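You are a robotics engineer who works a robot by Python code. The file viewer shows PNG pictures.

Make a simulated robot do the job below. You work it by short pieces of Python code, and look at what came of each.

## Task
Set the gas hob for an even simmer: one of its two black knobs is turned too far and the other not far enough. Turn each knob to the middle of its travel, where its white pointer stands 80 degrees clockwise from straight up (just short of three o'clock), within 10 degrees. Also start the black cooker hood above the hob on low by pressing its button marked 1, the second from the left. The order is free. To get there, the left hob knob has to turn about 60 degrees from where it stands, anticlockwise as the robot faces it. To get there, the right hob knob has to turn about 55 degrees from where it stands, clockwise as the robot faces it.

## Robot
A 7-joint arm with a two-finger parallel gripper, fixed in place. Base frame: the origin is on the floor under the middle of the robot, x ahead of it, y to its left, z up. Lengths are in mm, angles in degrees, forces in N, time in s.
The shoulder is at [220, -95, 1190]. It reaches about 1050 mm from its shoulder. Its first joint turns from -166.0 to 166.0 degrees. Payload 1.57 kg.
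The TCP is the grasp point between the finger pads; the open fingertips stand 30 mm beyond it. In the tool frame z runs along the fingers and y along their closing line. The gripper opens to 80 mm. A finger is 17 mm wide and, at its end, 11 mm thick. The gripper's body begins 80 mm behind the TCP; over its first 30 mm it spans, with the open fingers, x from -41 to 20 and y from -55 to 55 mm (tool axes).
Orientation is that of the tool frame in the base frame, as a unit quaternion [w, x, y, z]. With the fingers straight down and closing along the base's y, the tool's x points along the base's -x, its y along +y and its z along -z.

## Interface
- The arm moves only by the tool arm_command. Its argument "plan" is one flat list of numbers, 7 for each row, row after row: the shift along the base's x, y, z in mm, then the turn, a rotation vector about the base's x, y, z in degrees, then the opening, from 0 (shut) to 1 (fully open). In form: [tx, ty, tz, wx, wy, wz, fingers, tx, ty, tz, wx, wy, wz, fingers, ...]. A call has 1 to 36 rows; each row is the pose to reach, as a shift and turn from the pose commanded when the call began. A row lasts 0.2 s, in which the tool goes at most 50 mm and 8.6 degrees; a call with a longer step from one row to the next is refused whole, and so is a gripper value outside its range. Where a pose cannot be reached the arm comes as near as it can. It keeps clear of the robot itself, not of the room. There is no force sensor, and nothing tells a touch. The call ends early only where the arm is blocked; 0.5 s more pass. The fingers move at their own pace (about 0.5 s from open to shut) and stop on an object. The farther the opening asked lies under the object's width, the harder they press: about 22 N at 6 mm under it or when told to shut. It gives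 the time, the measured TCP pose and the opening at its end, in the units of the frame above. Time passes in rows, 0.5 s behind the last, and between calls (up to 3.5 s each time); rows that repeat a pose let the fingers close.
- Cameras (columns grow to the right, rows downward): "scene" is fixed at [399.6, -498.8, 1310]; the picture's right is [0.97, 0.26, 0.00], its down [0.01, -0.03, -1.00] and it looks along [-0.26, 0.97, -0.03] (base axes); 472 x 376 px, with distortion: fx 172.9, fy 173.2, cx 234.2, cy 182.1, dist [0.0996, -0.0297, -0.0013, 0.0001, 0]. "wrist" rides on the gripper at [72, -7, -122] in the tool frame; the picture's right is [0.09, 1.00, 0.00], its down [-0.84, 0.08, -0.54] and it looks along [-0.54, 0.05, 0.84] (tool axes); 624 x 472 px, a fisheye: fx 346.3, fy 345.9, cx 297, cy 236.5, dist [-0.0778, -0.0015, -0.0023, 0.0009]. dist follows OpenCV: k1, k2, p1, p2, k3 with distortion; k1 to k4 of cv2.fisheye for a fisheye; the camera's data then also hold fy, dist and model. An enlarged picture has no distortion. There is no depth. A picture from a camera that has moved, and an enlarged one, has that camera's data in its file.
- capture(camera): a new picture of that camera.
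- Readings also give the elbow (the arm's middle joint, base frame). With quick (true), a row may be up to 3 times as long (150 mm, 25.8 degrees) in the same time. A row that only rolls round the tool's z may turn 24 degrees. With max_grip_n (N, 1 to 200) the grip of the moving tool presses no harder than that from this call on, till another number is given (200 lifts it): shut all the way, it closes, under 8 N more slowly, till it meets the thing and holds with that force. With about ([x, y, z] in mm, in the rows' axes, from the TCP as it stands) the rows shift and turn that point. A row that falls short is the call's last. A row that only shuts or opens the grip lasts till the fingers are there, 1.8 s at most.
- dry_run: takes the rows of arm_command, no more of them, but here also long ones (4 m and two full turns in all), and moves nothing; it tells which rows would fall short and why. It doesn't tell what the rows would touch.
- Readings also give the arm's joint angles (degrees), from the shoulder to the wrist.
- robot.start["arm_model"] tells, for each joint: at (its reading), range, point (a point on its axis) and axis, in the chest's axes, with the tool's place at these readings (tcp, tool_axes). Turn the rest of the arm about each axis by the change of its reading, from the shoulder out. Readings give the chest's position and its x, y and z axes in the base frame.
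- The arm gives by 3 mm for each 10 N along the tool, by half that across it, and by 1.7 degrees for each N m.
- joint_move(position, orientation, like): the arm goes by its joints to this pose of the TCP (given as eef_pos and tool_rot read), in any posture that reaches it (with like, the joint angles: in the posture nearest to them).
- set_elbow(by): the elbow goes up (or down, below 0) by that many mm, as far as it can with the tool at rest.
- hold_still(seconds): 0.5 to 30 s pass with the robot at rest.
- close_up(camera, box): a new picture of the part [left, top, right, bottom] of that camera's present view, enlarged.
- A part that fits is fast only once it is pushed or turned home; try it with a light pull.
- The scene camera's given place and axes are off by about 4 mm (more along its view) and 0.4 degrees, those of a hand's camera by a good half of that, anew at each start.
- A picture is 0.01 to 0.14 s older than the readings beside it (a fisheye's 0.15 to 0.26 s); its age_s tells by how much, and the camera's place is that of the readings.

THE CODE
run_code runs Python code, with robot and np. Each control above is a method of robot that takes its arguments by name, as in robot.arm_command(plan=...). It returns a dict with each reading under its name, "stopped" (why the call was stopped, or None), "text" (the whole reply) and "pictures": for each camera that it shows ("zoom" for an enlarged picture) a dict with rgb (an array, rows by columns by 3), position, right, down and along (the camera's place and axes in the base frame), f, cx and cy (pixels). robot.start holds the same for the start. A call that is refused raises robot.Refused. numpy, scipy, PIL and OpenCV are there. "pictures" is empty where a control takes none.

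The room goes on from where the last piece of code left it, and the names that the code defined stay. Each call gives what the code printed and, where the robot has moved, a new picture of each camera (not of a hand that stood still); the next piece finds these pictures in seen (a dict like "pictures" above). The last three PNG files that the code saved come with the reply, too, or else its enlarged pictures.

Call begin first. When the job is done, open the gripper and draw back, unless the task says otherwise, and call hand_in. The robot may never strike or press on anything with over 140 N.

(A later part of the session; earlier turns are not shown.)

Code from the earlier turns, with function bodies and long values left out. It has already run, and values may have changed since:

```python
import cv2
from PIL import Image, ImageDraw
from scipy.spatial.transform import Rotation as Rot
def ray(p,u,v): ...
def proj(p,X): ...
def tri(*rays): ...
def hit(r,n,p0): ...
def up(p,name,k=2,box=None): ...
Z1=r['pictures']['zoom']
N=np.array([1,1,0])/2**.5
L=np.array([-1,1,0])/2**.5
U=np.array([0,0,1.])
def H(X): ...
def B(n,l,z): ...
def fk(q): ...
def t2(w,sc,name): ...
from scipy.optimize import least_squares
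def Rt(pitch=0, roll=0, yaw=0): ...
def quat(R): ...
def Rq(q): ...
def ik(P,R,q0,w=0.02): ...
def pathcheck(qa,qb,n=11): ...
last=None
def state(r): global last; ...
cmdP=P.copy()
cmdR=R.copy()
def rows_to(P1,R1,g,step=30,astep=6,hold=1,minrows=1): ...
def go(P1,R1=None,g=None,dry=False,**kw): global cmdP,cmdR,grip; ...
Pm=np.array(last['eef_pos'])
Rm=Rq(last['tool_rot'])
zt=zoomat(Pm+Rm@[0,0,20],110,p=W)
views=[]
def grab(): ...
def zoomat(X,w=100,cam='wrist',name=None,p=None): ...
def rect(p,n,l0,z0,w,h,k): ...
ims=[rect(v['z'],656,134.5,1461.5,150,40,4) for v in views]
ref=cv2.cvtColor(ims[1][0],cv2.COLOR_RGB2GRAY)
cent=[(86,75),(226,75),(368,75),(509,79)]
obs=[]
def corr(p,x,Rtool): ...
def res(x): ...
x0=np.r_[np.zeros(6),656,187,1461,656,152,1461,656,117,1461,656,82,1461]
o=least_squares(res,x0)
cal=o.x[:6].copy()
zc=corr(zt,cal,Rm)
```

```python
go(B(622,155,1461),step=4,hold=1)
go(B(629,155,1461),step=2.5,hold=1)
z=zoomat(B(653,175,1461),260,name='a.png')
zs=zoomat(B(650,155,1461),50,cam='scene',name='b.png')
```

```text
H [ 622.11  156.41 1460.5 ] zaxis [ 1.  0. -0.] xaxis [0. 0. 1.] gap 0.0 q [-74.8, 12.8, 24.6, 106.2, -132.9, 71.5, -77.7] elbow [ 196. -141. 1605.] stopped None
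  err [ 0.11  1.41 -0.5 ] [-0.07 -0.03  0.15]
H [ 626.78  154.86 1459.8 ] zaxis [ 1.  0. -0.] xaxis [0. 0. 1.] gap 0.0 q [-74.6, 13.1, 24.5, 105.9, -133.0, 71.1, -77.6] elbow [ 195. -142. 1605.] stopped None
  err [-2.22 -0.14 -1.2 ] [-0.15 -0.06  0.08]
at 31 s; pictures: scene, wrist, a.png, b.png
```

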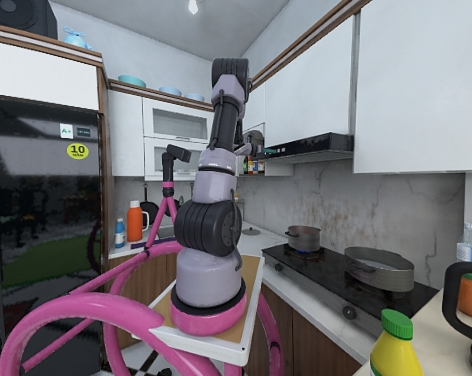

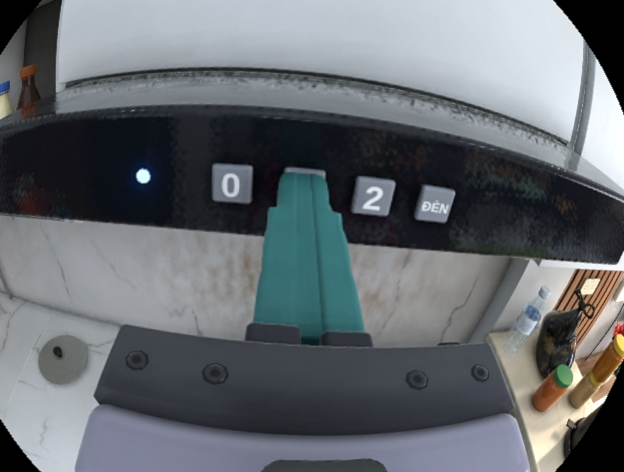

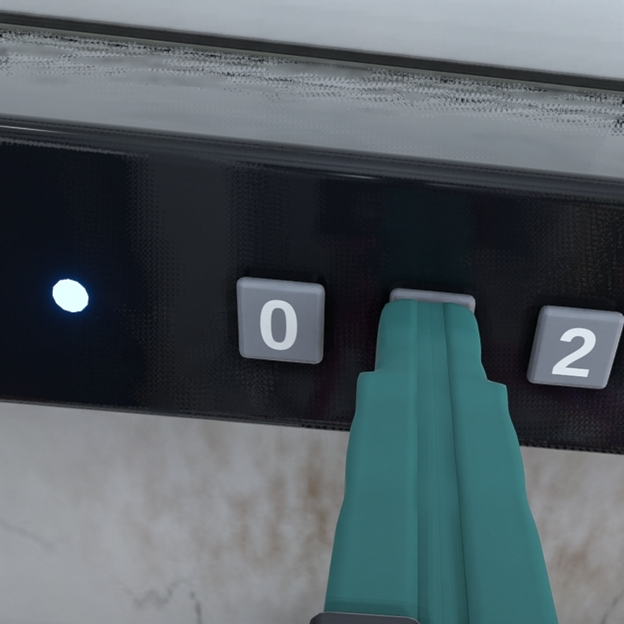

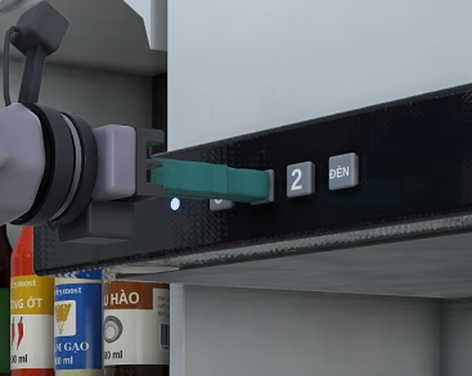

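```python
go(B(600,155,1461),step=10,hold=0)
go(B(500,155,1430),hold=2)
z=zoomat(B(653,175,1461),220,name='a.png')
print('---')
for name,l in (('L',99),('R',-262)):
  for pi in (0,10,20):
    P_=B(630,l,803);R_=Rt(pi)
    for q0 in ([-90,80,0,100,-150,90,-20],[-70,80,0,105,80,-110,-100],[-55,85,0,110,130,130,-40]):
        q,e=ik(P_,R_,q0,w=0.05);print(name,pi,q.round(0),round(e,1),'elbow',H(fk(q)[2][3]).round(0))
```

```text
H [ 601.11  156.48 1461.8 ] zaxis [ 1.  0. -0.] xaxis [0. 0. 1.] gap 0.0 q [-75.9, 11.1, 25.2, 108.4, -132.2, 73.3, -78.2] elbow [ 181. -147. 1609.] stopped None
  err [1.11 1.48 0.8 ] [-0.15 -0.06  0.08]
H [ 499.78  155.14 1431.5 ] zaxis [1. 0. 0.] xaxis [-0.    0.01  1.  ] gap 0.0 q [-81.7, 6.1, 28.9, 119.6, -131.7, 85.1, -77.8] elbow [ 143. -158. 1619.] stopped None
  err [-0.22  0.14  1.5 ] [-0.16 -0.24  0.15]
---
L 0 [-101.   86.  -11.   99. -157.  101.  -21.] 0.0 elbow [ 339.  134. 1183.]
L 0 [ -88.   85.    3.   99.   82. -116. -141.] 0.0 elbow [ 407.   75. 1190.]
L 0 [-72.  88.  20.  99. 158. 133. -64.] 0.0 elbow [ 471.  -16. 1167.]
L 10 [ -96.   80.   -6.  104. -159.   92.  -21.] 0.0 elbow [ 364.  112. 1227.]
L 10 [ -86.   80.    4.  104.   74. -103. -149.] 0.0 elbow [ 414.   65. 1228.]
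L 10 [-65.  85.  27. 104. 163. 122. -63.] 0.0 elbow [ 490.  -54. 1188.]
L 20 [ -91.   75.   -2.  107. -159.   83.  -22.] 0.0 elbow [ 389.   83. 1266.]
L 20 [ -84.   75.    6.  107.   68.  -89. -157.] 0.1 elbow [ 419.   51. 1264.]
L 20 [-55.  87.  38. 107. 164. 114. -71.] 0.1 elbow [ 513. -124. 1182.]
R 0 [ -98.  113.  -43.  117. -164.  103.   32.] 0.1 elbow [345.  70. 994.]
R 0 [ -70.   94.  -25.  117.   77. -137.  -93.] 0.0 elbow [ 487.  -59. 1123.]
R 0 [-55.  89. -14. 117. 130. 148. -42.] 0.0 elbow [ 518. -154. 1158.]
R 10 [-107.  118.  -49.  121. -164.   86.   52.] 8.1 elbow [287.  91. 962.]
R 10 [ -68.   88.  -24.  121.   59. -125. -105.] 0.0 elbow [ 495.  -69. 1167.]
R 10 [-47.  82.  -7. 121. 133. 130. -40.] 0.0 elbow [ 524. -213. 1209.]
R 20 [-112.  118.  -50.  122. -164.   76.   59.] 44.6 elbow [260. 107. 962.]
R 20 [ -70.   84.  -27.  125.   44. -109. -111.] 0.0 elbow [ 490.  -55. 1200.]
R 20 [-43.  76.  -4. 125. 140. 111. -33.] 0.0 elbow [ 519. -240. 1254.]
at 34 s; pictures: scene, wrist, a.png
```

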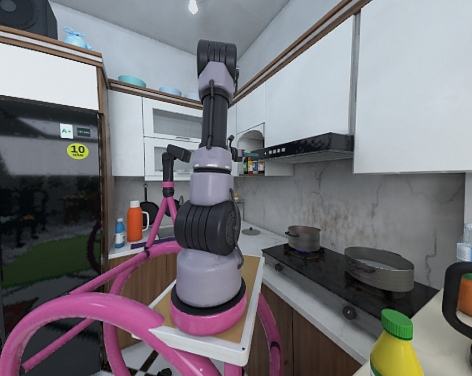

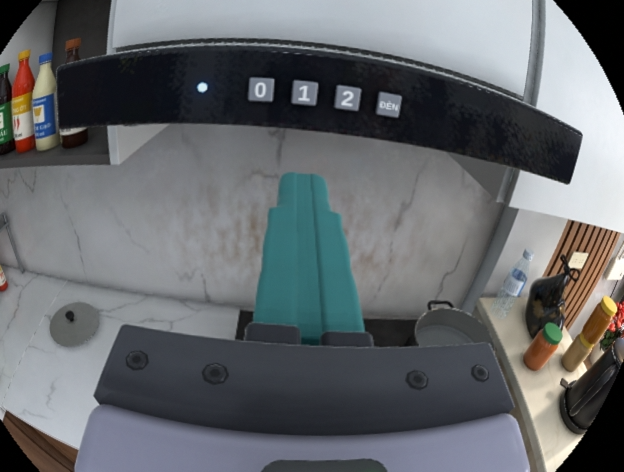

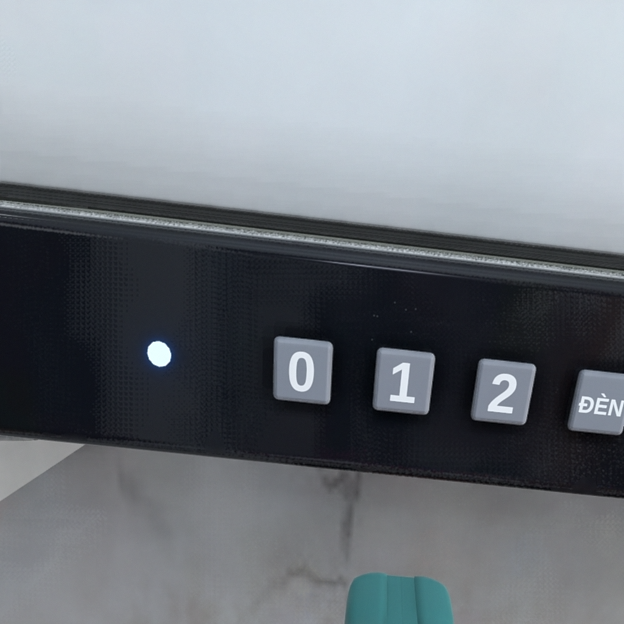

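```python
o=go(B(520,130,1150),Rt(20),dry=True)
o=go(B(540,110,880),Rt(20),dry=True)
q=last['joint angles']
for t in np.linspace(0,1,8):
    P_=B(500,155,1430)*(1-t)+t*B(540,110,880);q,e=ik(P_,Rt(20*t),q);print(q.round(0),round(e,1),H(fk(q)[2][3]).round(0),H(fk(q)[2][5]).round(0))
```

```text
every row is in reach
every row is in reach
[ -82.    6.   29.  119. -132.   85.  -78.] 0.0 [ 143. -158. 1617.] [ 275.  155. 1430.]
[ -82.   12.   28.  125. -136.   89.  -70.] 0.0 [ 176. -133. 1607.] [ 281.  149. 1363.]
[ -83.   19.   27.  129. -141.   92.  -62.] 0.0 [ 216. -101. 1588.] [ 288.  142. 1295.]
[ -83.   28.   25.  131. -146.   96.  -56.] 0.0 [ 260.  -65. 1558.] [ 295.  136. 1228.]
[ -84.   37.   23.  131. -151.  100.  -50.] 0.0 [ 304.  -28. 1515.] [ 302.  129. 1160.]
[ -85.   47.   20.  130. -156.  102.  -45.] 0.0 [ 343.    5. 1460.] [ 311.  123. 1093.]
[ -85.   56.   18.  127. -161.  103.  -40.] 0.0 [ 375.   30. 1398.] [ 319.  116. 1025.]
[ -84.   66.   16.  122. -164.  102.  -37.] 0.0 [ 400.   46. 1333.] [329. 110. 957.]
at 34 s; pictures: scene, wrist
```

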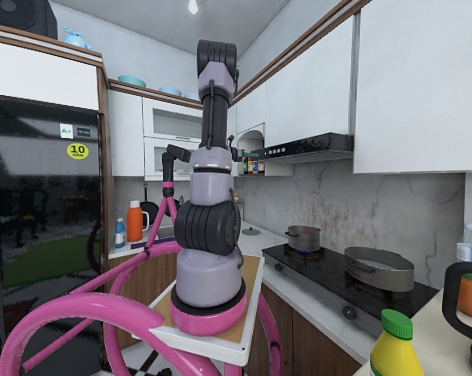

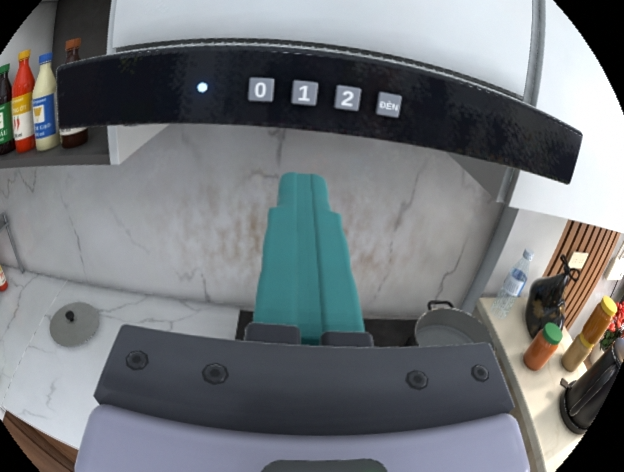

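```python
go(B(520,130,1150),Rt(20),1.0,hold=1)
go(B(540,110,900),Rt(20),hold=3)
z=zoomat(B(630,99,803),160,name='a.png')
```

```text
H [ 520.85  130.39 1151.4 ] zaxis [ 0.94  0.   -0.34] xaxis [0.34 0.   0.94] gap 80.1 q [-79.5, 28.4, 27.8, 130.8, -137.9, 83.8, -52.8] elbow [ 276.  -72. 1559.] stopped None
  err [0.85 0.39 1.4 ] [ 0.07 -0.31  0.17]
H [540.44 110.8  900.  ] zaxis [ 0.94  0.   -0.34] xaxis [0.34 0.   0.94] gap 80.1 q [-92.5, 61.5, 7.3, 123.4, -156.7, 93.4, -28.5] elbow [ 356.   75. 1362.] stopped None
  err [0.44 0.8  0.  ] [-0.08 -0.2   0.1 ]
at 38 s; pictures: scene, wrist, a.png
```

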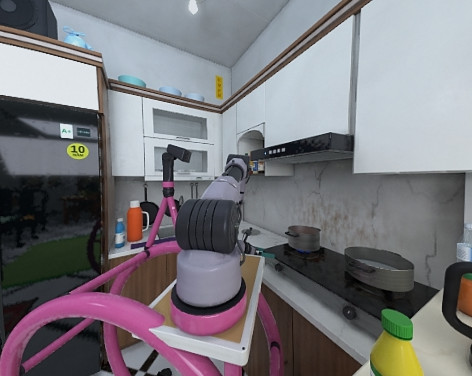

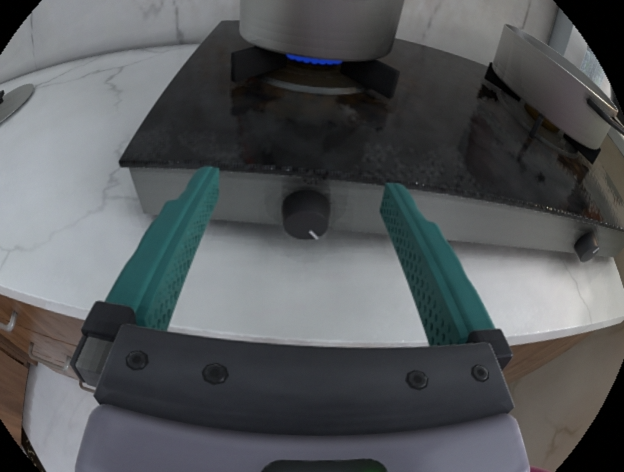

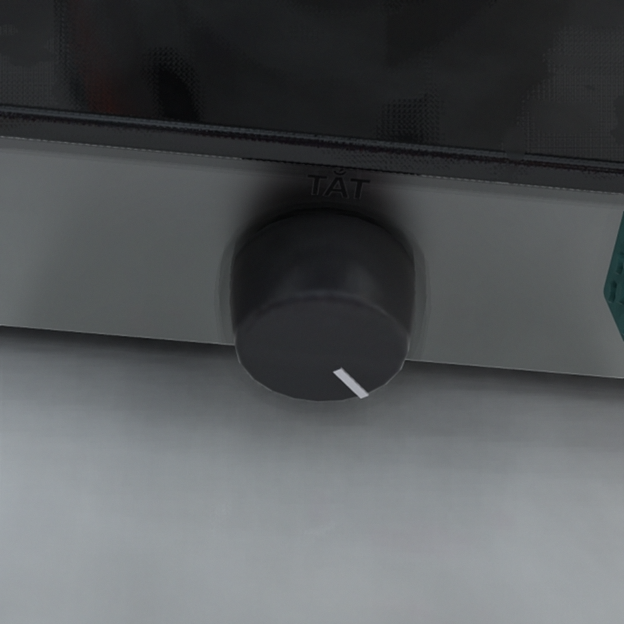

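```python
mp=np.mean([v['R'].T@(v['z']['position']-v['P']) for v in views],0)
mR=Rot.from_matrix([v['R'].T@np.stack([v['z']['right'],v['z']['down'],v['z']['along']],1) for v in views]).mean().as_matrix()
print(mp,mR)
ztt=dict(zt);ztt.update(position=mp,right=mR[:,0],down=mR[:,1],along=mR[:,2])
def res2(x):
    out=list(res(x))
    z=corr(ztt,x,np.eye(3))
    for uv in ((369,170),(384,620)):
        out.append(hit(ray(z,*uv),np.array([1.,0,0]),[7.5,0,0])[1]/0.3)
    out.append((proj(z,[8.5,0,30])[0][1]-158)/12/0.7)
    out.append((x[9]+0-653.5)/1.0)
    return np.array(out)
o=least_squares(res2,x0);cal=o.x[:6].copy();print(cal,o.x[6:].reshape(4,3),o.fun[-4:],np.sqrt(np.mean(o.fun[:-10]**2))*0.6)
def cz(X,w=140,name=None):
    z=zoomat(X,w,name=name);return corr(z,cal,cmdR)
KL=B(625,102,803)
V=[cz(KL,160)]
go(B(520,160,830),Rt(12),hold=3);V.append(cz(KL,160,'a.png'))
go(B(520,50,830),Rt(12),hold=3);V.append(cz(KL,160,'b.png'))
go(B(520,102,810),Rt(8),hold=3);V.append(cz(KL,160,'c.png'))
```

```text
[  73.24   -6.14 -121.3 ] [[ 0.09 -0.84 -0.54]
 [ 1.    0.08  0.05]
 [ 0.   -0.54  0.84]]
[-2.37 -2.46 -4.77 -0.3   0.23  0.76] [[ 653.43  190.26 1461.49]
 [ 653.3   155.18 1461.01]
 [ 652.79  119.66 1460.57]
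 [ 652.63   84.37 1459.13]] [ 1.91 -0.22 -0.03 -0.2 ] 0.3791119937528947
H [521.92 161.57 831.  ] zaxis [ 0.98 -0.   -0.21] xaxis [0.21 0.   0.98] gap 80.1 q [-107.9, 74.5, -1.9, 110.2, -146.8, 93.7, -23.0] elbow [ 287.  160. 1268.] stopped None
  err [1.92 1.57 1.  ] [-0.18  0.14 -0.  ]
H [519.02  50.91 831.  ] zaxis [ 0.98  0.   -0.21] xaxis [0.21 0.   0.98] gap 80.1 q [-110.8, 77.1, -12.0, 123.2, -151.9, 93.0, -4.2] elbow [ 271.  167. 1248.] stopped None
  err [-0.98  0.91  1.  ] [-0.29  0.19  0.11]
H [519.23 102.88 810.  ] zaxis [ 0.99  0.   -0.14] xaxis [ 0.14 -0.    0.99] gap 80.1 q [-113.7, 80.7, -10.6, 113.6, -145.5, 93.7, -10.4] elbow [ 254.  182. 1220.] stopped None
  err [-0.77  0.88  0.  ] [-0.06  0.32  0.08]
at 42 s; pictures: scene, wrist, a.png, b.png, c.png
```

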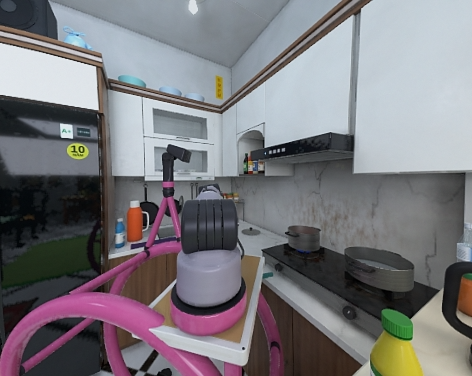

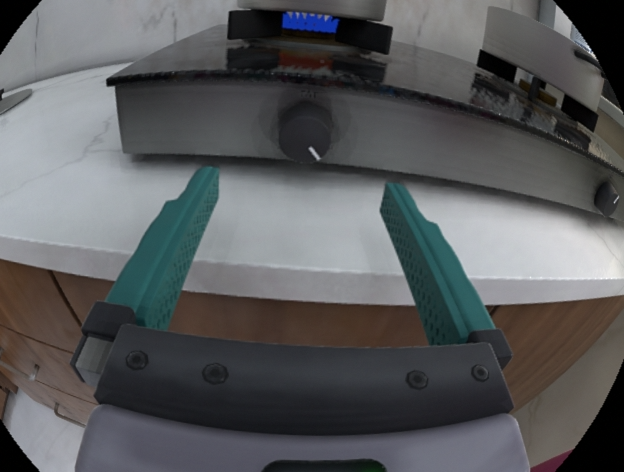

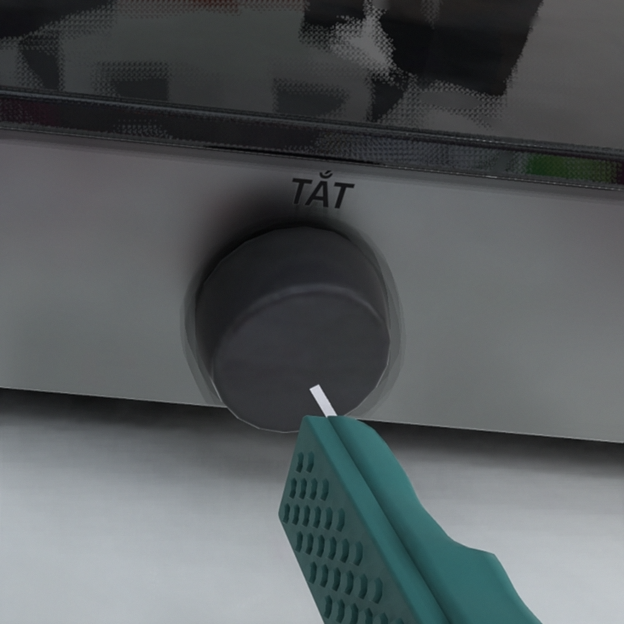

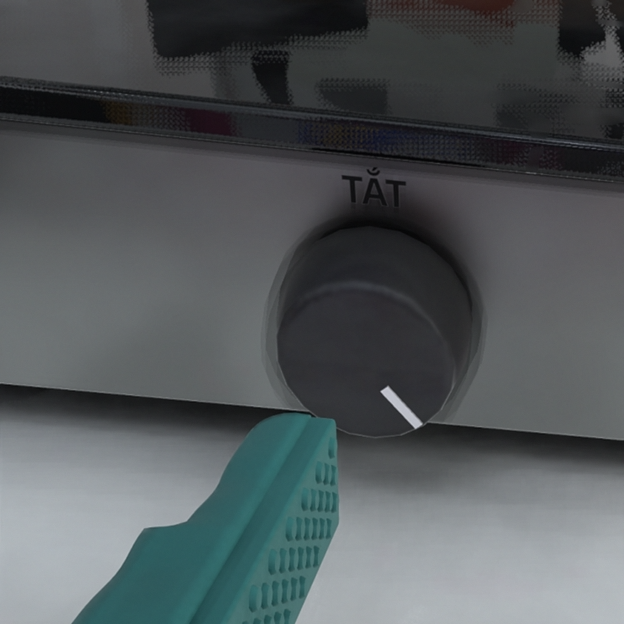

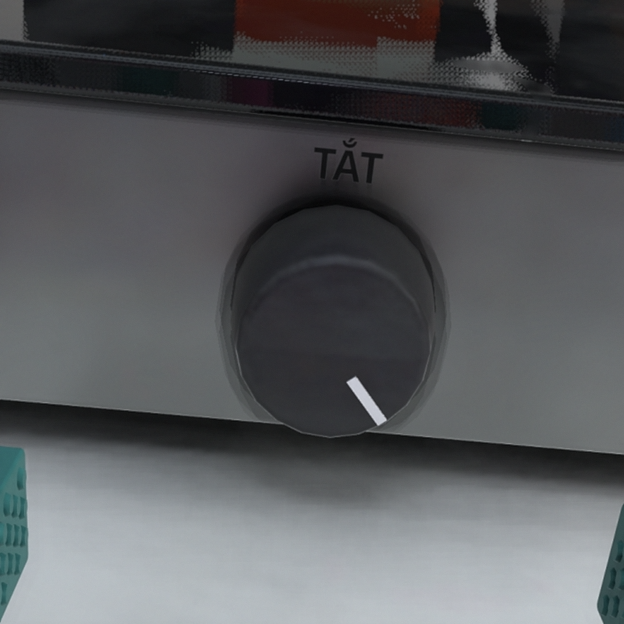

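```python
X,e=tri(ray(V[0],337,371),ray(V[1],314,387),ray(V[2],384,389),ray(V[3],351,379));print('inner',H(X),e)
X2,e=tri(ray(V[0],365,396),ray(V[2],419,426),ray(V[3],382,423));print('outer',H(X2),e)
X3,e=tri(ray(V[0],339,187),ray(V[1],322,195),ray(V[2],374,191),ray(V[3],348,166));print('label',H(X3),e)
def show(zs,n,l0,z0,name,r=19.0):
    out=[]
    for z in zs:
        im_,ll,zz=rect(z,n,l0,z0,60,60,7)
        im_=np.clip((im_/255.)**0.6*255,0,255).astype(np.uint8).copy()
        cv2.circle(im_,(210,210),int(r*7),(255,0,0),1);cv2.drawMarker(im_,(210,210),(255,0,0),cv2.MARKER_CROSS,14,1)
        out.append(im_)
    Image.fromarray(np.hstack(out)).save(name)
nf=H(X)[0]
show(V,nf,H(X3)[1],803,'m.png')
Wc=corr(robot.capture(camera='wrist')['pictures']['wrist'],cal,cmdR)
for z in (755,760,765): print(z,[H(hit(ray(Wc,u,v),U,[0,0,z])) for u,v in [(300,270),(220,263),(380,276)]])
print('panel bottom',H(hit(ray(V[3],500,443),N,X3)), 'top',H(hit(ray(V[3],500,136),N,X3)))
```

```text
inner [609.77  97.51 799.4 ] [2.210064292261059, 0.6880696782377813, 1.8980924796152676, 0.47107118225236727]
outer [610.4   90.8  790.93] [2.1478799677594624, 1.782333098456408, 0.5294542148688376]
label [631.7  100.58 830.16] [1.9813985498667064, 1.037032310029288, 1.6658139244158527, 0.3932194011565968]
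755 [array([543.17, 100.14, 755.  ]), array([544.54, 146.71, 755.  ]), array([541.39,  52.8 , 755.  ])]
760 [array([538.38, 100.54, 760.  ]), array([539.7 , 145.47, 760.  ]), array([536.66,  54.85, 760.  ])]
765 [array([533.59, 100.93, 765.  ]), array([534.87, 144.24, 765.  ]), array([531.93,  56.9 , 765.  ])]
panel bottom [631.7   62.75 776.96] top [631.7   73.83 837.17]
at 42 s; pictures: m.png
```

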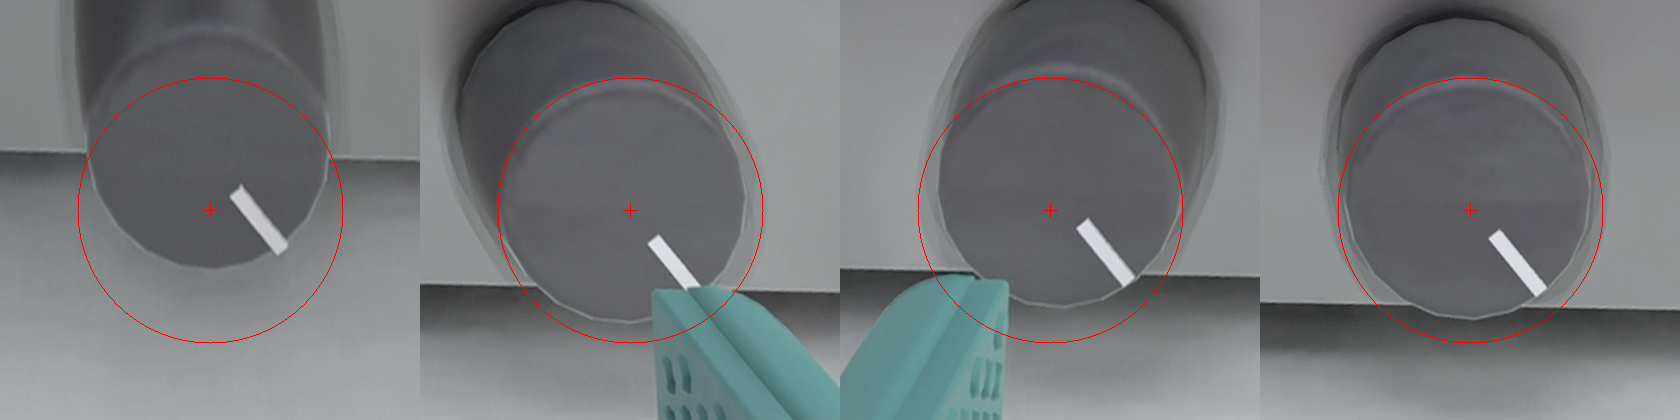

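```python
W_0=dict(Wc);W_0.update({k:V[0][k] for k in ('position','right','down','along')})
for z in (755,760,765,770): print(z,H(hit(ray(W_0,300,340),U,[0,0,z])),H(hit(ray(Wc,300,270),U,[0,0,z])))
def ptr(z,n,l0,z0):
    im_,ll,zz=rect(z,n,l0,z0,50,50,8)
    g=im_.min(2).astype(float);yy,xx=np.mgrid[:400,:400]
    m=(np.hypot(xx-200,yy-200)<21*8)
    th=(g[m].max()+np.median(g[m]))/2+15
    nl,lab,st,c=cv2.connectedComponentsWithStats(((g>th)&m).astype(np.uint8))
    best=max(range(1,nl),key=lambda i:(g[lab==i].mean() if st[i,4]>400 else 0))
    y,x=np.nonzero(lab==best);pts=np.stack([x,y],1).astype(float);mu=pts.mean(0)
    w,v=np.linalg.eigh(np.cov(pts.T));d=v[:,1]
    if d@(mu-200)<0:d=-d
    ang=np.degrees(np.arctan2(d[0],-d[1]));ln=np.sqrt(12*w[1])/8
    return round(float(ang),1),round(float(ln),1),(round(float(np.interp(mu[0],range(400),ll)),1),round(float(np.interp(mu[1],range(400),zz)),1))
for z in V: print(ptr(z,610,101,804))
go(B(545,101,805),Rt(0),0.7,hold=3)
V.append(cz(B(610,101,804),160))
go(B(570,101,804),Rt(0),step=12,hold=3)
V.append(cz(B(605,101,804),220,'a.png'))
print(ptr(V[-2],610,101,804),ptr(V[-1],610,101,804))
show(V[-2:],610,101,804,'m.png',17.5)
zs=zoomat(B(570,101,804),70,cam='scene',name='b.png')
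```

```text
755 [540.99  99.02 755.  ] [543.17 100.14 755.  ]
760 [539.14  99.42 760.  ] [538.38 100.54 760.  ]
765 [537.28  99.83 765.  ] [533.59 100.93 765.  ]
770 [535.42 100.23 770.  ] [528.8  101.33 770.  ]
(141.1, 10.8, (93.5, 801.1))
(139.9, 8.7, (94.4, 795.3))
(141.1, 10.7, (92.7, 796.7))
(140.8, 10.7, (93.7, 795.3))
H [544.68  99.77 805.6 ] zaxis [1. 0. 0.] xaxis [-0.  0.  1.] gap 56.1 q [-115.1, 86.4, -14.7, 107.2, -143.9, 98.1, -12.0] elbow [ 247.  184. 1176.] stopped None
  err [-0.32 -1.23  0.6 ] [-0.09 -0.21  0.08]
H [570.85 100.48 802.9 ] zaxis [ 1. -0.  0.] xaxis [-0.  0.  1.] gap 56.1 q [-113.1, 86.8, -16.0, 105.0, -145.0, 96.2, -12.1] elbow [ 263.  175. 1176.] stopped None
  err [ 0.85 -0.52 -1.1 ] [ 0.03 -0.07 -0.1 ]
(140.8, 10.7, (93.6, 794.0)) (141.0, 10.7, (94.3, 794.3))
at 45 s; pictures: scene, wrist, a.png, m.png, b.png
```

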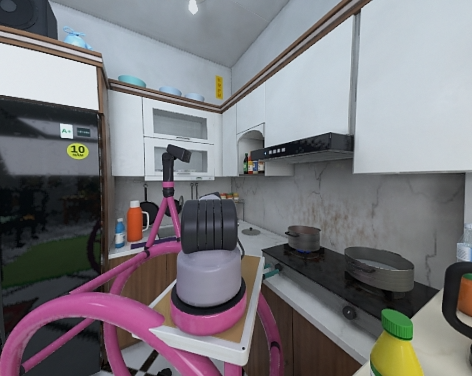

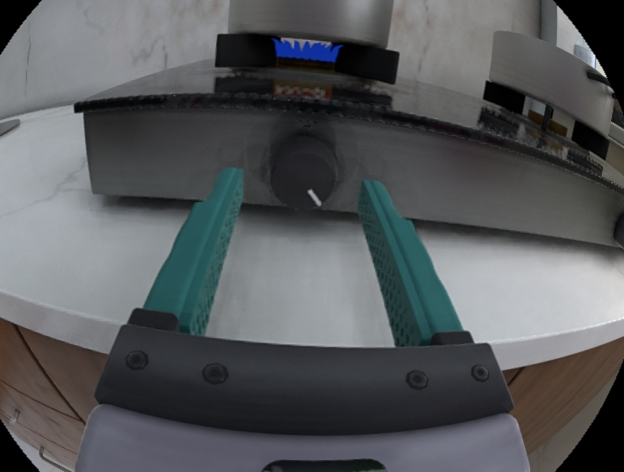

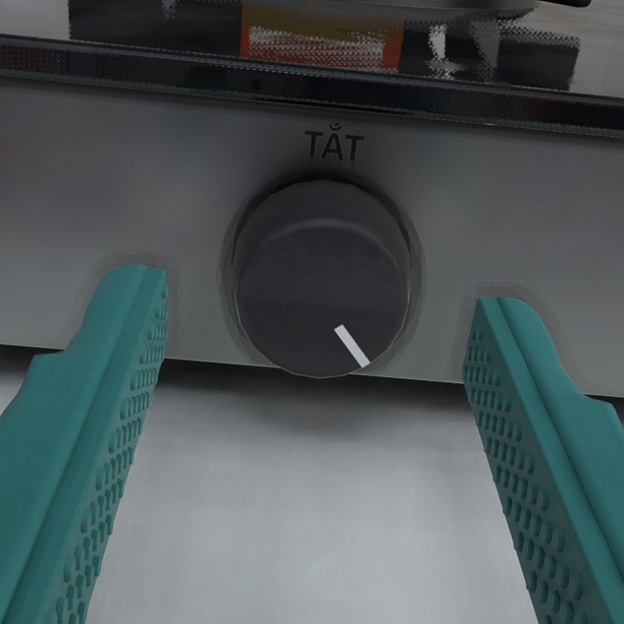

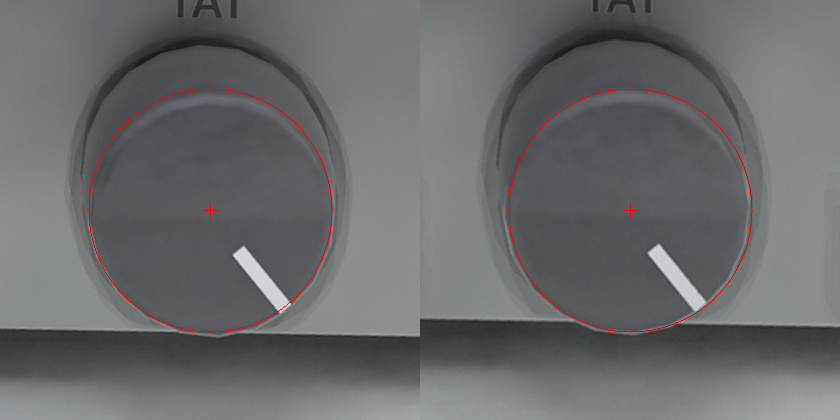

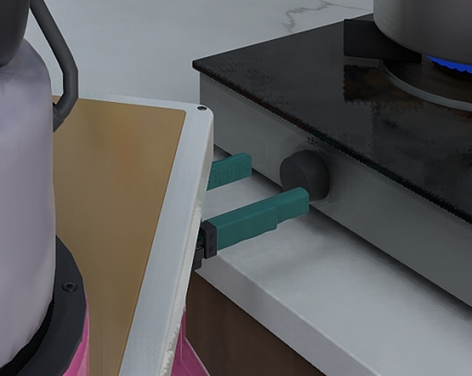

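```python
def uncorr(p,x,Rtool):
    q=dict(p);dR=Rot.from_rotvec(Rtool@np.radians(x[3:6])).as_matrix().T
    q['position']=np.array(p['position'])-Rtool@x[:3]
    for k in ('right','down','along'): q[k]=dR@np.array(p[k])
    return q
VR=[Rt(20),Rt(12),Rt(12),Rt(8),Rt(0),Rt(0)]
raw=[(uncorr(z,cal,R_),R_) for z,R_ in zip(V,VR)]
kobs=[]
for i,z in enumerate(V):
    a,ln,(l_,z_)=ptr(z,610,101,804)
    dv=np.array([0,-np.sin(np.radians(a)),np.cos(np.radians(a))])
    kobs.append((i,0,proj(z,B(*(np.array([610,l_,z_])-dv*ln/2)))[0]))
    if i!=1: kobs.append((i,1,proj(z,B(*(np.array([610,l_,z_])+dv*ln/2)))[0]))
for i,uv in {0:(339,187),1:(322,195),2:(374,191),3:(348,166),5:(334,148)}.items(): kobs.append((i,2,uv))
def res3(x,verbose=False):
    c=x[:6];out=[]
    nb,lb,zb,sp,tilt=x[6:11];K=x[11:20].reshape(3,3);nz=x[20:].reshape(-1,6)
    cams=[corr(v['z'],c+nz[i],v['R']) for i,v in enumerate(views)]+[corr(z,c+nz[8+i],R_) for i,(z,R_) in enumerate(raw)]
    for i,j,uv,mx in obs:
        o_,d=ray(cams[i],*uv);X=B(nb,lb-sp*(j-1)-[0,0,0.3,0.6][j]*0,zb-tilt*(j-1)-(0.9 if j==3 else 0));out+=list(np.cross(X-o_,d)/0.3)
    for i,j,uv in kobs:
        o_,d=ray(cams[8+i],*uv);out+=list(np.cross(B(*K[j])-o_,d)/0.25)
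    z=corr(ztt,c,np.eye(3))
    for uv in ((369,170),(384,620)): out.append(hit(ray(z,*uv),np.array([1.,0,0]),[7.5,0,0])[1]/0.5)
    out.append((proj(z,[8.5,0,30])[0][1]-158)/12/0.7)
    out.append((nb-653.5)/1.0);out.append(tilt/0.3);out.append((K[0,0]-K[1,0])/0.2)
    out+=list(c[:3]/2.5)+list(c[3:]/0.3)+list((nz/np.array([.7,.7,.7,.15,.15,.15])).ravel())
    return np.array(out)
x1=np.r_[cal,653,155,1461,35,0,610,97,799,610,91,791,632,100,830,np.zeros(14*6)]
o3=least_squares(res3,x1)
sd=np.sqrt(np.diag(np.linalg.inv(o3.jac.T@o3.jac)))
print(o3.x[:6],sd[:6]);print(o3.x[6:11]);print(o3.x[11:20].reshape(3,3),sd[11:20]);print(o3.cost*2,len(o3.fun));print(o3.x[20:].reshape(-1,6))
```

```text
[-2.08 -2.13 -1.9   0.11 -0.1   0.18] [1.04 0.59 1.52 0.17 0.22 0.22]
[ 653.38  155.5  1460.54   35.01    0.11]
[[615.73  97.05 796.53]
 [615.72  90.11 788.2 ]
 [632.53 101.5  829.07]] [1.89 0.54 1.17 1.9  0.57 1.22 1.87 0.55 1.  ]
135.3074357425127 234
[[ 1.18 -0.21  0.05  0.06  0.23  0.06]
 [ 0.03 -0.08  0.41  0.02  0.02 -0.  ]
 [-0.3   0.22  0.08 -0.04 -0.05 -0.02]
 [-0.12  0.33  0.03 -0.07 -0.02 -0.02]
 [-0.18 -0.   -0.04 -0.01 -0.03  0.03]
 [ 0.34  0.16 -0.01 -0.03  0.06 -0.03]
 [-0.29  0.16  0.24 -0.02 -0.04 -0.02]
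 [-0.21  0.48 -0.8  -0.09 -0.08 -0.02]
 [-0.03  0.23 -0.51 -0.09 -0.1   0.37]
 [-0.02 -0.05  0.41  0.03  0.03  0.02]
 [-0.36 -0.31  0.49  0.1   0.01 -0.23]
 [-0.06  0.06 -0.06  0.01 -0.02 -0.08]
 [ 0.17 -0.05  0.09  0.01  0.03  0.  ]
 [ 0.3   0.12 -0.33  0.01  0.02 -0.09]]
at 45 s; pictures: none, as the robot has not moved
```

```python
cal=o3.x[:6].copy()
V=[corr(z,cal,R_) for z,R_ in raw]
for z in V: print(ptr(z,615.7,101,802))
show(V[-2:],615.7,101.3,801.8,'m.png',17.8)
go(B(575,101.3,801.8),Rt(0,30),0.65,hold=2)
za=cz(B(610,101,802),220);print(ptr(za,615.7,101,802))
go(B(595,101.3,801.8),step=6,hold=3)
zb=cz(B(610,101,802),220,'a.png');print(ptr(zb,615.7,101,802))
show([V[-1],za,zb],615.7,101.3,801.8,'m.png',17.8)
zs=zoomat(B(590,101,804),60,cam='scene',name='b.png')
```

```text
(140.7, 11.0, (92.7, 794.7))
(139.4, 8.8, (93.6, 792.5))
(140.5, 10.9, (93.7, 792.4))
(140.3, 10.9, (93.9, 792.5))
(140.3, 10.9, (93.4, 792.0))
(140.3, 10.9, (94.0, 792.3))
H [575.16 102.25 802.3 ] zaxis [1. 0. 0.] xaxis [-0.   -0.5   0.87] gap 52.0 q [-111.7, 86.8, -15.3, 104.2, -146.5, 97.3, 16.8] elbow [ 270.  173. 1179.] stopped None
  err [0.16 0.95 0.5 ] [ 0.13 -0.09  0.17]
(140.4, 11.0, (94.5, 792.0))
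H [595.95 102.95 803.1 ] zaxis [1. 0. 0.] xaxis [-0.   -0.5   0.87] gap 52.0 q [-111.3, 87.4, -17.4, 102.3, -146.0, 94.3, 17.8] elbow [ 274.  173. 1172.] stopped None
  err [0.95 1.65 1.3 ] [-0.   -0.23  0.13]
(140.5, 10.8, (92.2, 791.8))
at 48 s; pictures: scene, wrist, a.png, m.png, b.png
```

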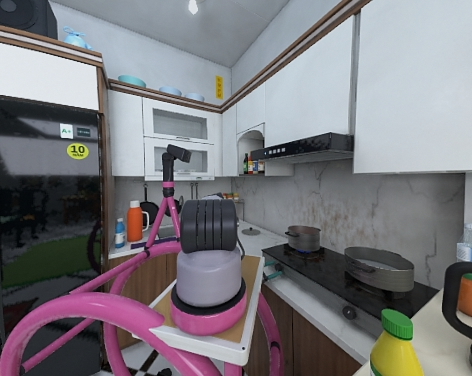

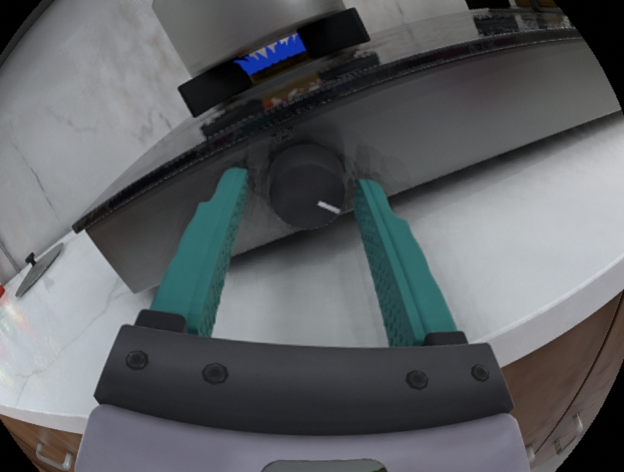

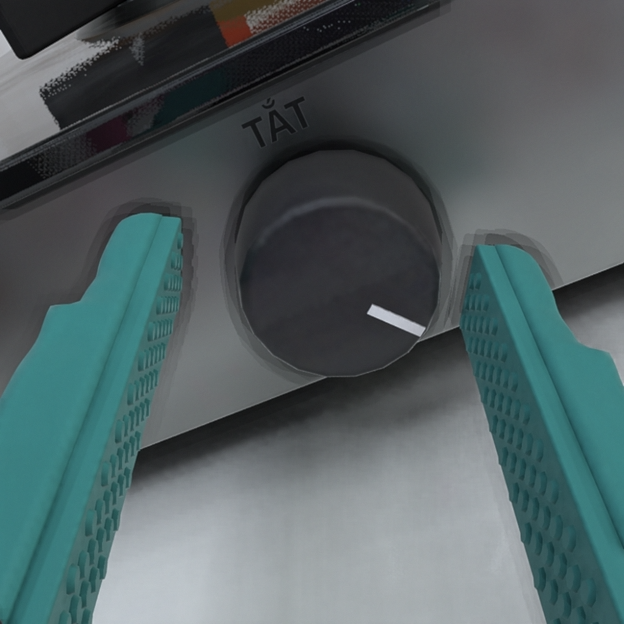

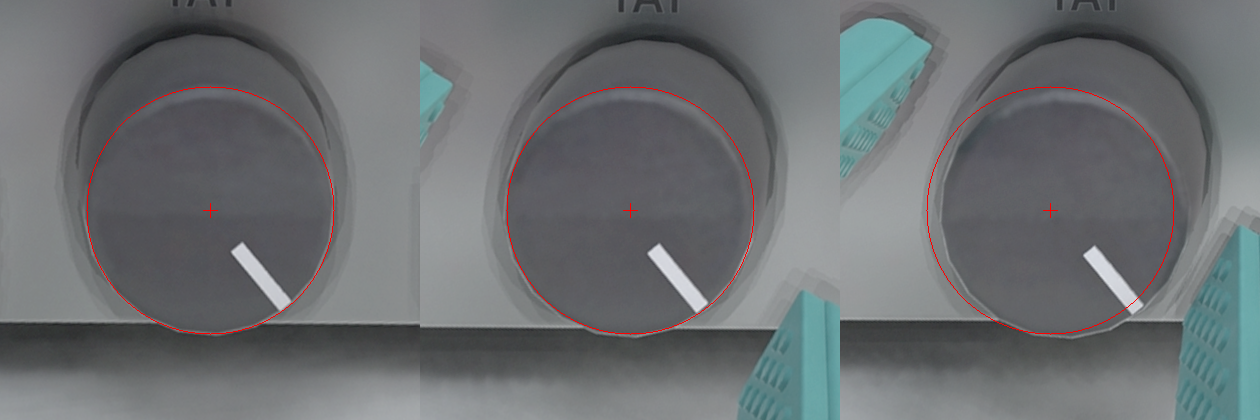

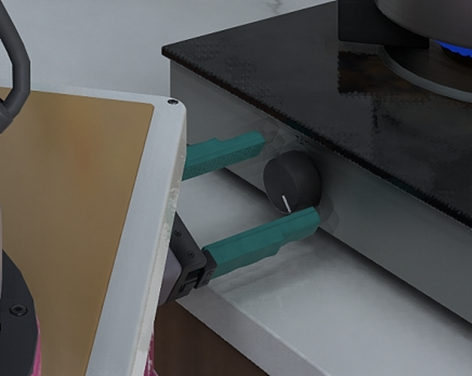

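```python
def toolcam(z):
    q=dict(z);q.update(position=mp,right=mR[:,0],down=mR[:,1],along=mR[:,2]);return corr(q,cal,np.eye(3))
def showtool(z,nface,name):
    q=toolcam(z);zf=nface-H(last['eef_pos'])[0]
    k=7;yy=(np.arange(560)-280+.5)/k;xx=-(np.arange(420)-210+.5)/k
    YY,XX=np.meshgrid(yy,xx);X=np.stack([XX.ravel(),YY.ravel(),np.full(XX.size,zf)],1)
    uv=proj(q,X).astype(np.float32).reshape(420,560,2)
    im_=cv2.remap(z['rgb'],uv[...,0],uv[...,1],cv2.INTER_CUBIC)
    im_=np.clip((im_/255.)**0.6*255,0,255).astype(np.uint8).copy()
    cv2.circle(im_,(280,210),int(17.8*7),(255,0,0),1);cv2.drawMarker(im_,(280,210),(255,0,0),cv2.MARKER_CROSS,14,1)
    Image.fromarray(im_).save(name)
go(B(598,101.3,801.8)+1.8*cmdR[:,1],step=3,hold=2)
zb=cz(B(610,101,802),220);showtool(zb,615.7,'a.png')
```

```text
H [599.13 100.48 799.6 ] zaxis [1. 0. 0.] xaxis [-0.   -0.5   0.87] gap 52.0 q [-111.0, 87.6, -17.5, 102.1, -146.2, 94.1, 17.9] elbow [ 279.  171. 1172.] stopped None
  err [ 1.13  0.74 -1.3 ] [-0.   -0.23  0.13]
at 49 s; pictures: scene, wrist, a.png
```

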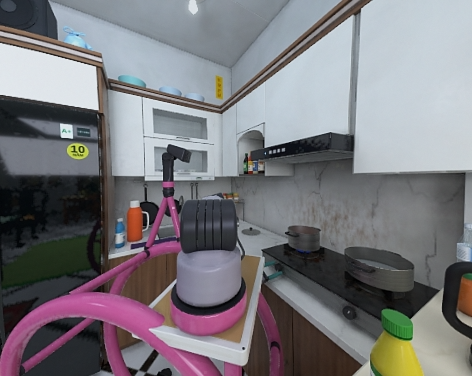

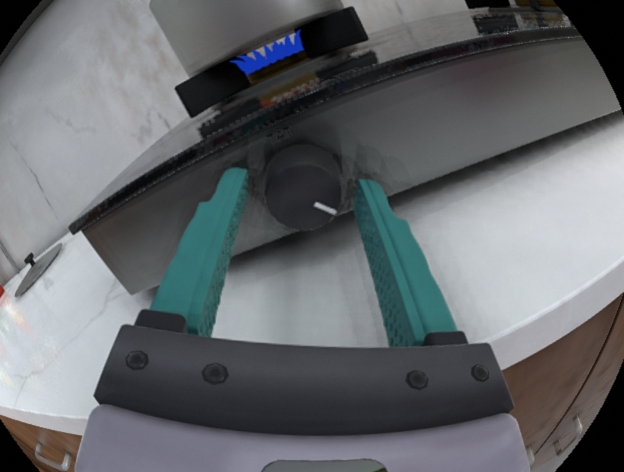

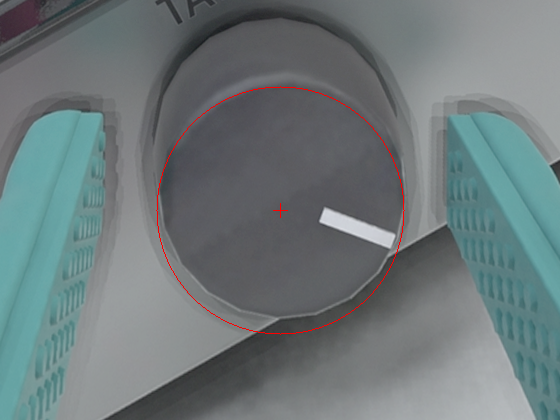

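```python
go(cmdP+1.5*cmdR[:,0],hold=1)
go(cmdP,g=0.0,hold=4)
zb=cz(B(610,101,802),220);print(ptr(zb,615.7,101,802));showtool(zb,615.7,'a.png')
if 32<last['finger_gap']<42:
    go(cmdP,Rt(0,0),astep=4,hold=2)
    zb=cz(B(610,101,802),220);print(ptr(zb,615.7,101,802));showtool(zb,615.7,'b.png')
```

```text
H [598.  100.2 800.3] zaxis [1. 0. 0.] xaxis [-0.   -0.5   0.87] gap 52.0 q [-111.0, 87.4, -17.5, 102.3, -146.2, 94.2, 18.0] elbow [ 277.  170. 1169.] stopped None
  err [ 0.    1.21 -1.9 ] [-0.   -0.23  0.13]
H [599.27  97.51 801.9 ] zaxis [1. 0. 0.] xaxis [ 0.   -0.5   0.87] gap 37.2 q [-111.0, 87.4, -17.6, 102.4, -146.3, 94.1, 18.1] elbow [ 277.  168. 1171.] stopped None
  err [ 1.27 -1.48 -0.3 ] [-0.01 -0.15  0.18]
(139.9, 10.8, (92.5, 792.0))
H [598.14  99.63 801.1 ] zaxis [ 1.   -0.01 -0.  ] xaxis [ 0. -0.  1.] gap 37.2 q [-115.8, 89.0, -22.5, 102.4, -140.0, 87.0, -6.4] elbow [ 242.  184. 1161.] stopped None
  err [ 0.14  0.64 -1.1 ] [-0.06  0.15 -0.28]
(110.0, 10.8, (90.0, 797.1))
at 53 s; pictures: scene, wrist, a.png, b.png
```

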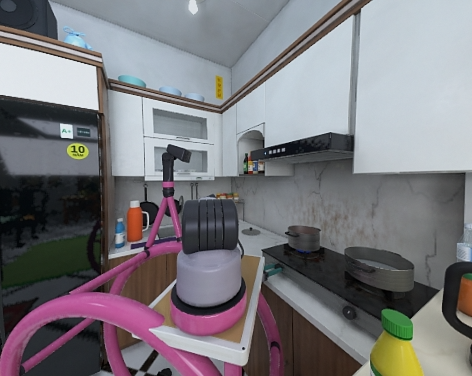

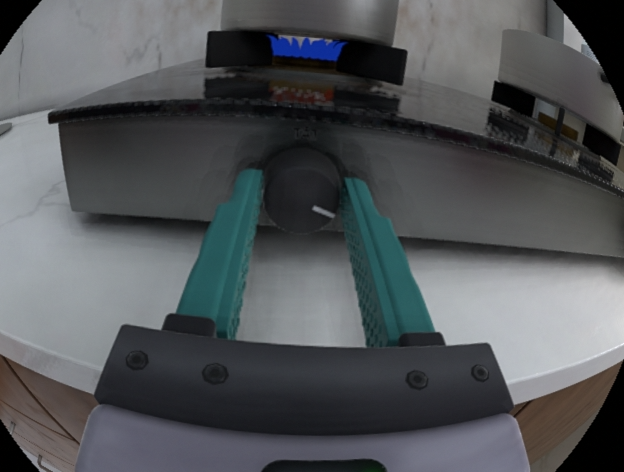

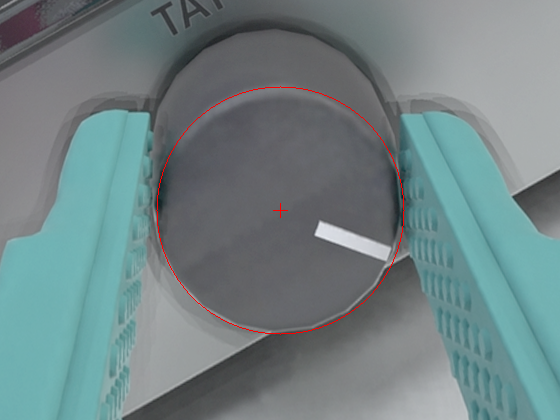

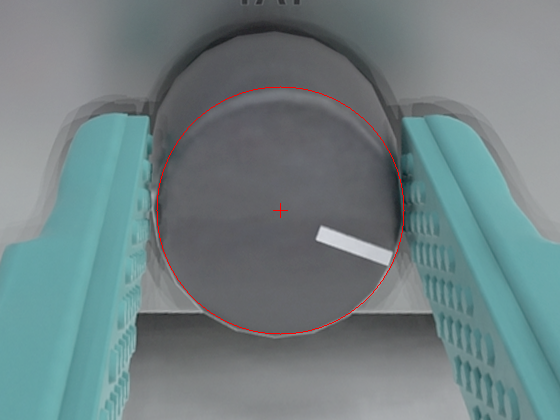

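```python
go(cmdP,Rt(0,-30),astep=4,hold=2)
zb=cz(B(610,101,802),220);a=ptr(zb,615.7,101,802);print(a)
if abs(a[0]-80)<4:
    go(cmdP,g=0.65,hold=3)
    go(B(560,101,803),step=10,hold=0)
    go(B(535,101,812),Rt(0,0),hold=3)
    zb=cz(B(610,101,802),160,'a.png');print(ptr(zb,615.7,101,802));show([zb],615.7,101.3,801.8,'m.png',17.8)
```

```text
H [598.99 101.19 801.6 ] zaxis [ 1. -0.  0.] xaxis [-0.    0.5   0.87] gap 37.2 q [-120.6, 91.3, -27.3, 102.2, -134.0, 80.4, -31.9] elbow [ 213.  194. 1147.] stopped None
  err [ 0.99  2.2  -0.6 ] [ 0.07 -0.15 -0.01]
(80.2, 10.5, (89.8, 802.9))
H [598.   101.05 801.8 ] zaxis [ 1. -0.  0.] xaxis [0.   0.5  0.86] gap 52.5 q [-120.6, 91.3, -27.3, 102.2, -134.1, 80.4, -31.8] elbow [ 213.  194. 1147.] stopped None
  err [ 0.    2.05 -0.4 ] [-0.14 -0.18 -0.16]
H [557.7  101.05 802.8 ] zaxis [ 1. -0.  0.] xaxis [-0.    0.5   0.86] gap 52.5 q [-124.0, 90.6, -25.2, 105.8, -132.0, 82.5, -31.7] elbow [ 189.  200. 1146.] stopped None
  err [-2.3   0.05 -0.2 ] [-0.13 -0.26 -0.11]
H [535.07 102.18 813.3 ] zaxis [ 1.  0. -0.] xaxis [ 0. -0.  1.] gap 52.5 q [-121.9, 87.2, -19.8, 109.0, -136.2, 90.0, -5.4] elbow [ 200.  198. 1176.] stopped None
  err [0.07 1.18 1.3 ] [0.01 0.18 0.  ]
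(79.5, 10.9, (89.3, 802.7))
at 60 s; pictures: scene, wrist, a.png, m.png
```

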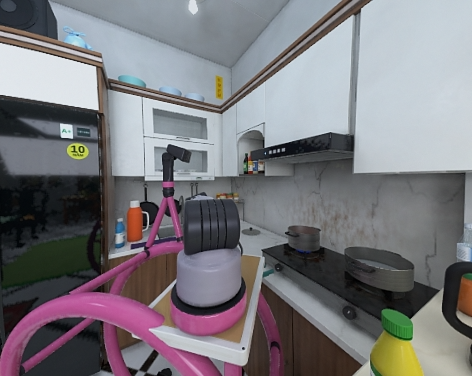

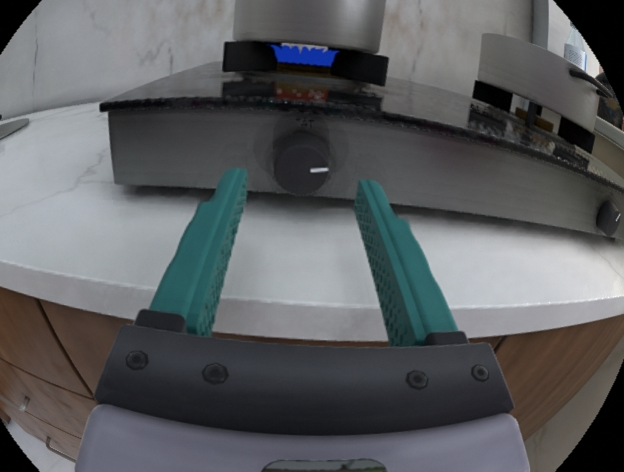

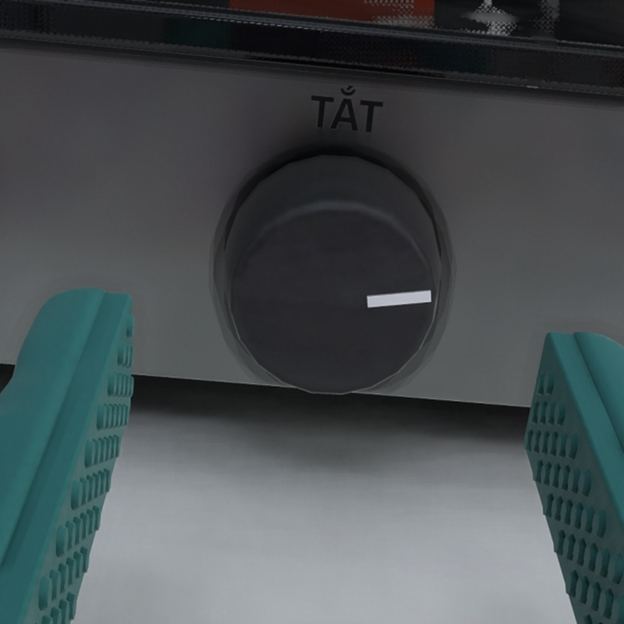

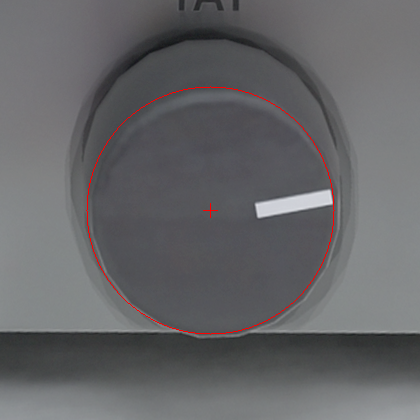

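```python
Wc=corr(robot.capture(camera='wrist')['pictures']['wrist'],cal,cmdR)
print('right knob guess',H(hit(ray(Z1,313,261),N,B(616,0,0))))
go(B(515,101,900),Rt(15),hold=0)
go(B(510,90,1150),Rt(35),hold=2)
for n_,z_,pi in [(598,802,0),(575,802,0),(560,815,5),(560,860,15),(560,950,30),(560,1100,40)]:
    for q0 in ([-48,85,-5,120,130,140,-40],[-55,88,-12,120,60,-140,-100]):
        q,e=ik(B(n_,-259,z_),Rt(pi),q0,w=0.05);print(n_,z_,pi,q.round(0),round(e,1),'elbow',H(fk(q)[2][3]).round(0),'wrist base',fk(q)[2][5].round(0))
```

```text
right knob guess [ 616.   -278.99  817.31]
H [514.35 101.26 899.7 ] zaxis [ 0.96  0.   -0.26] xaxis [0.26 0.   0.96] gap 52.5 q [-118.8, 66.0, -16.9, 125.7, -142.9, 78.0, -4.5] elbow [ 213.  172. 1329.] stopped None
  err [-0.65  0.26 -0.3 ] [-0.05  0.12  0.22]
H [ 510.25   91.64 1150.7 ] zaxis [ 0.82  0.   -0.57] xaxis [0.57 0.   0.82] gap 52.5 q [-112.8, 17.5, -16.8, 133.2, -113.5, 43.0, -46.0] elbow [ 161.  -72. 1594.] stopped None
  err [0.25 1.64 0.7 ] [-0.07 -0.1   0.27]
598 802 0 [-61.  92. -17. 120. 130. 157. -42.] 0.0 elbow [ 507. -115. 1136.] wrist base [447.  81. 802.]
598 802 0 [ -61.   92.  -17.  120.   85. -156.  -87.] 0.1 elbow [ 507. -113. 1135.] wrist base [447.  81. 802.]
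575 802 0 [-66.  95. -19. 122. 132. 161. -40.] 0.0 elbow [ 494.  -83. 1116.] wrist base [431.  64. 802.]
575 802 0 [ -73.   97.  -23.  122.   93. -150.  -78.] 0.1 elbow [ 473.  -40. 1097.] wrist base [431.  64. 802.]
560 815 5 [-64.  91. -18. 128. 129. 159. -40.] 0.0 elbow [ 502.  -94. 1144.] wrist base [421.  54. 835.]
560 815 5 [ -68.   92.  -20.  128.   88. -154.  -81.] 0.1 elbow [ 493.  -71. 1135.] wrist base [421.  54. 835.]
560 860 15 [-50.  76. -10. 138. 127. 139. -43.] 0.0 elbow [ 518. -191. 1257.] wrist base [425.  59. 918.]
560 860 15 [ -60.   78.  -18.  138.   58. -137. -106.] 0.0 elbow [ 509. -122. 1240.] wrist base [425.  59. 918.]
560 950 30 [-44.  50.  -6. 147. 146.  92. -24.] 7.2 elbow [ 445. -236. 1439.] wrist base [ 447.   79. 1060.]
560 950 30 [ -78.   62.  -40.  147.   21.  -98. -113.] 7.2 elbow [ 438.  -30. 1364.] wrist base [ 447.   79. 1060.]
560 1100 40 [-45.  15.  -8. 147. 158.  37.  -1.] 6.4 elbow [ 237. -228. 1600.] wrist base [ 463.   95. 1247.]
560 1100 40 [-103.   86. -100.  147.  -15. -111.  -52.] 6.3 elbow [ 350.  124. 1224.] wrist base [ 463.   95. 1247.]
at 63 s; pictures: scene, wrist
```

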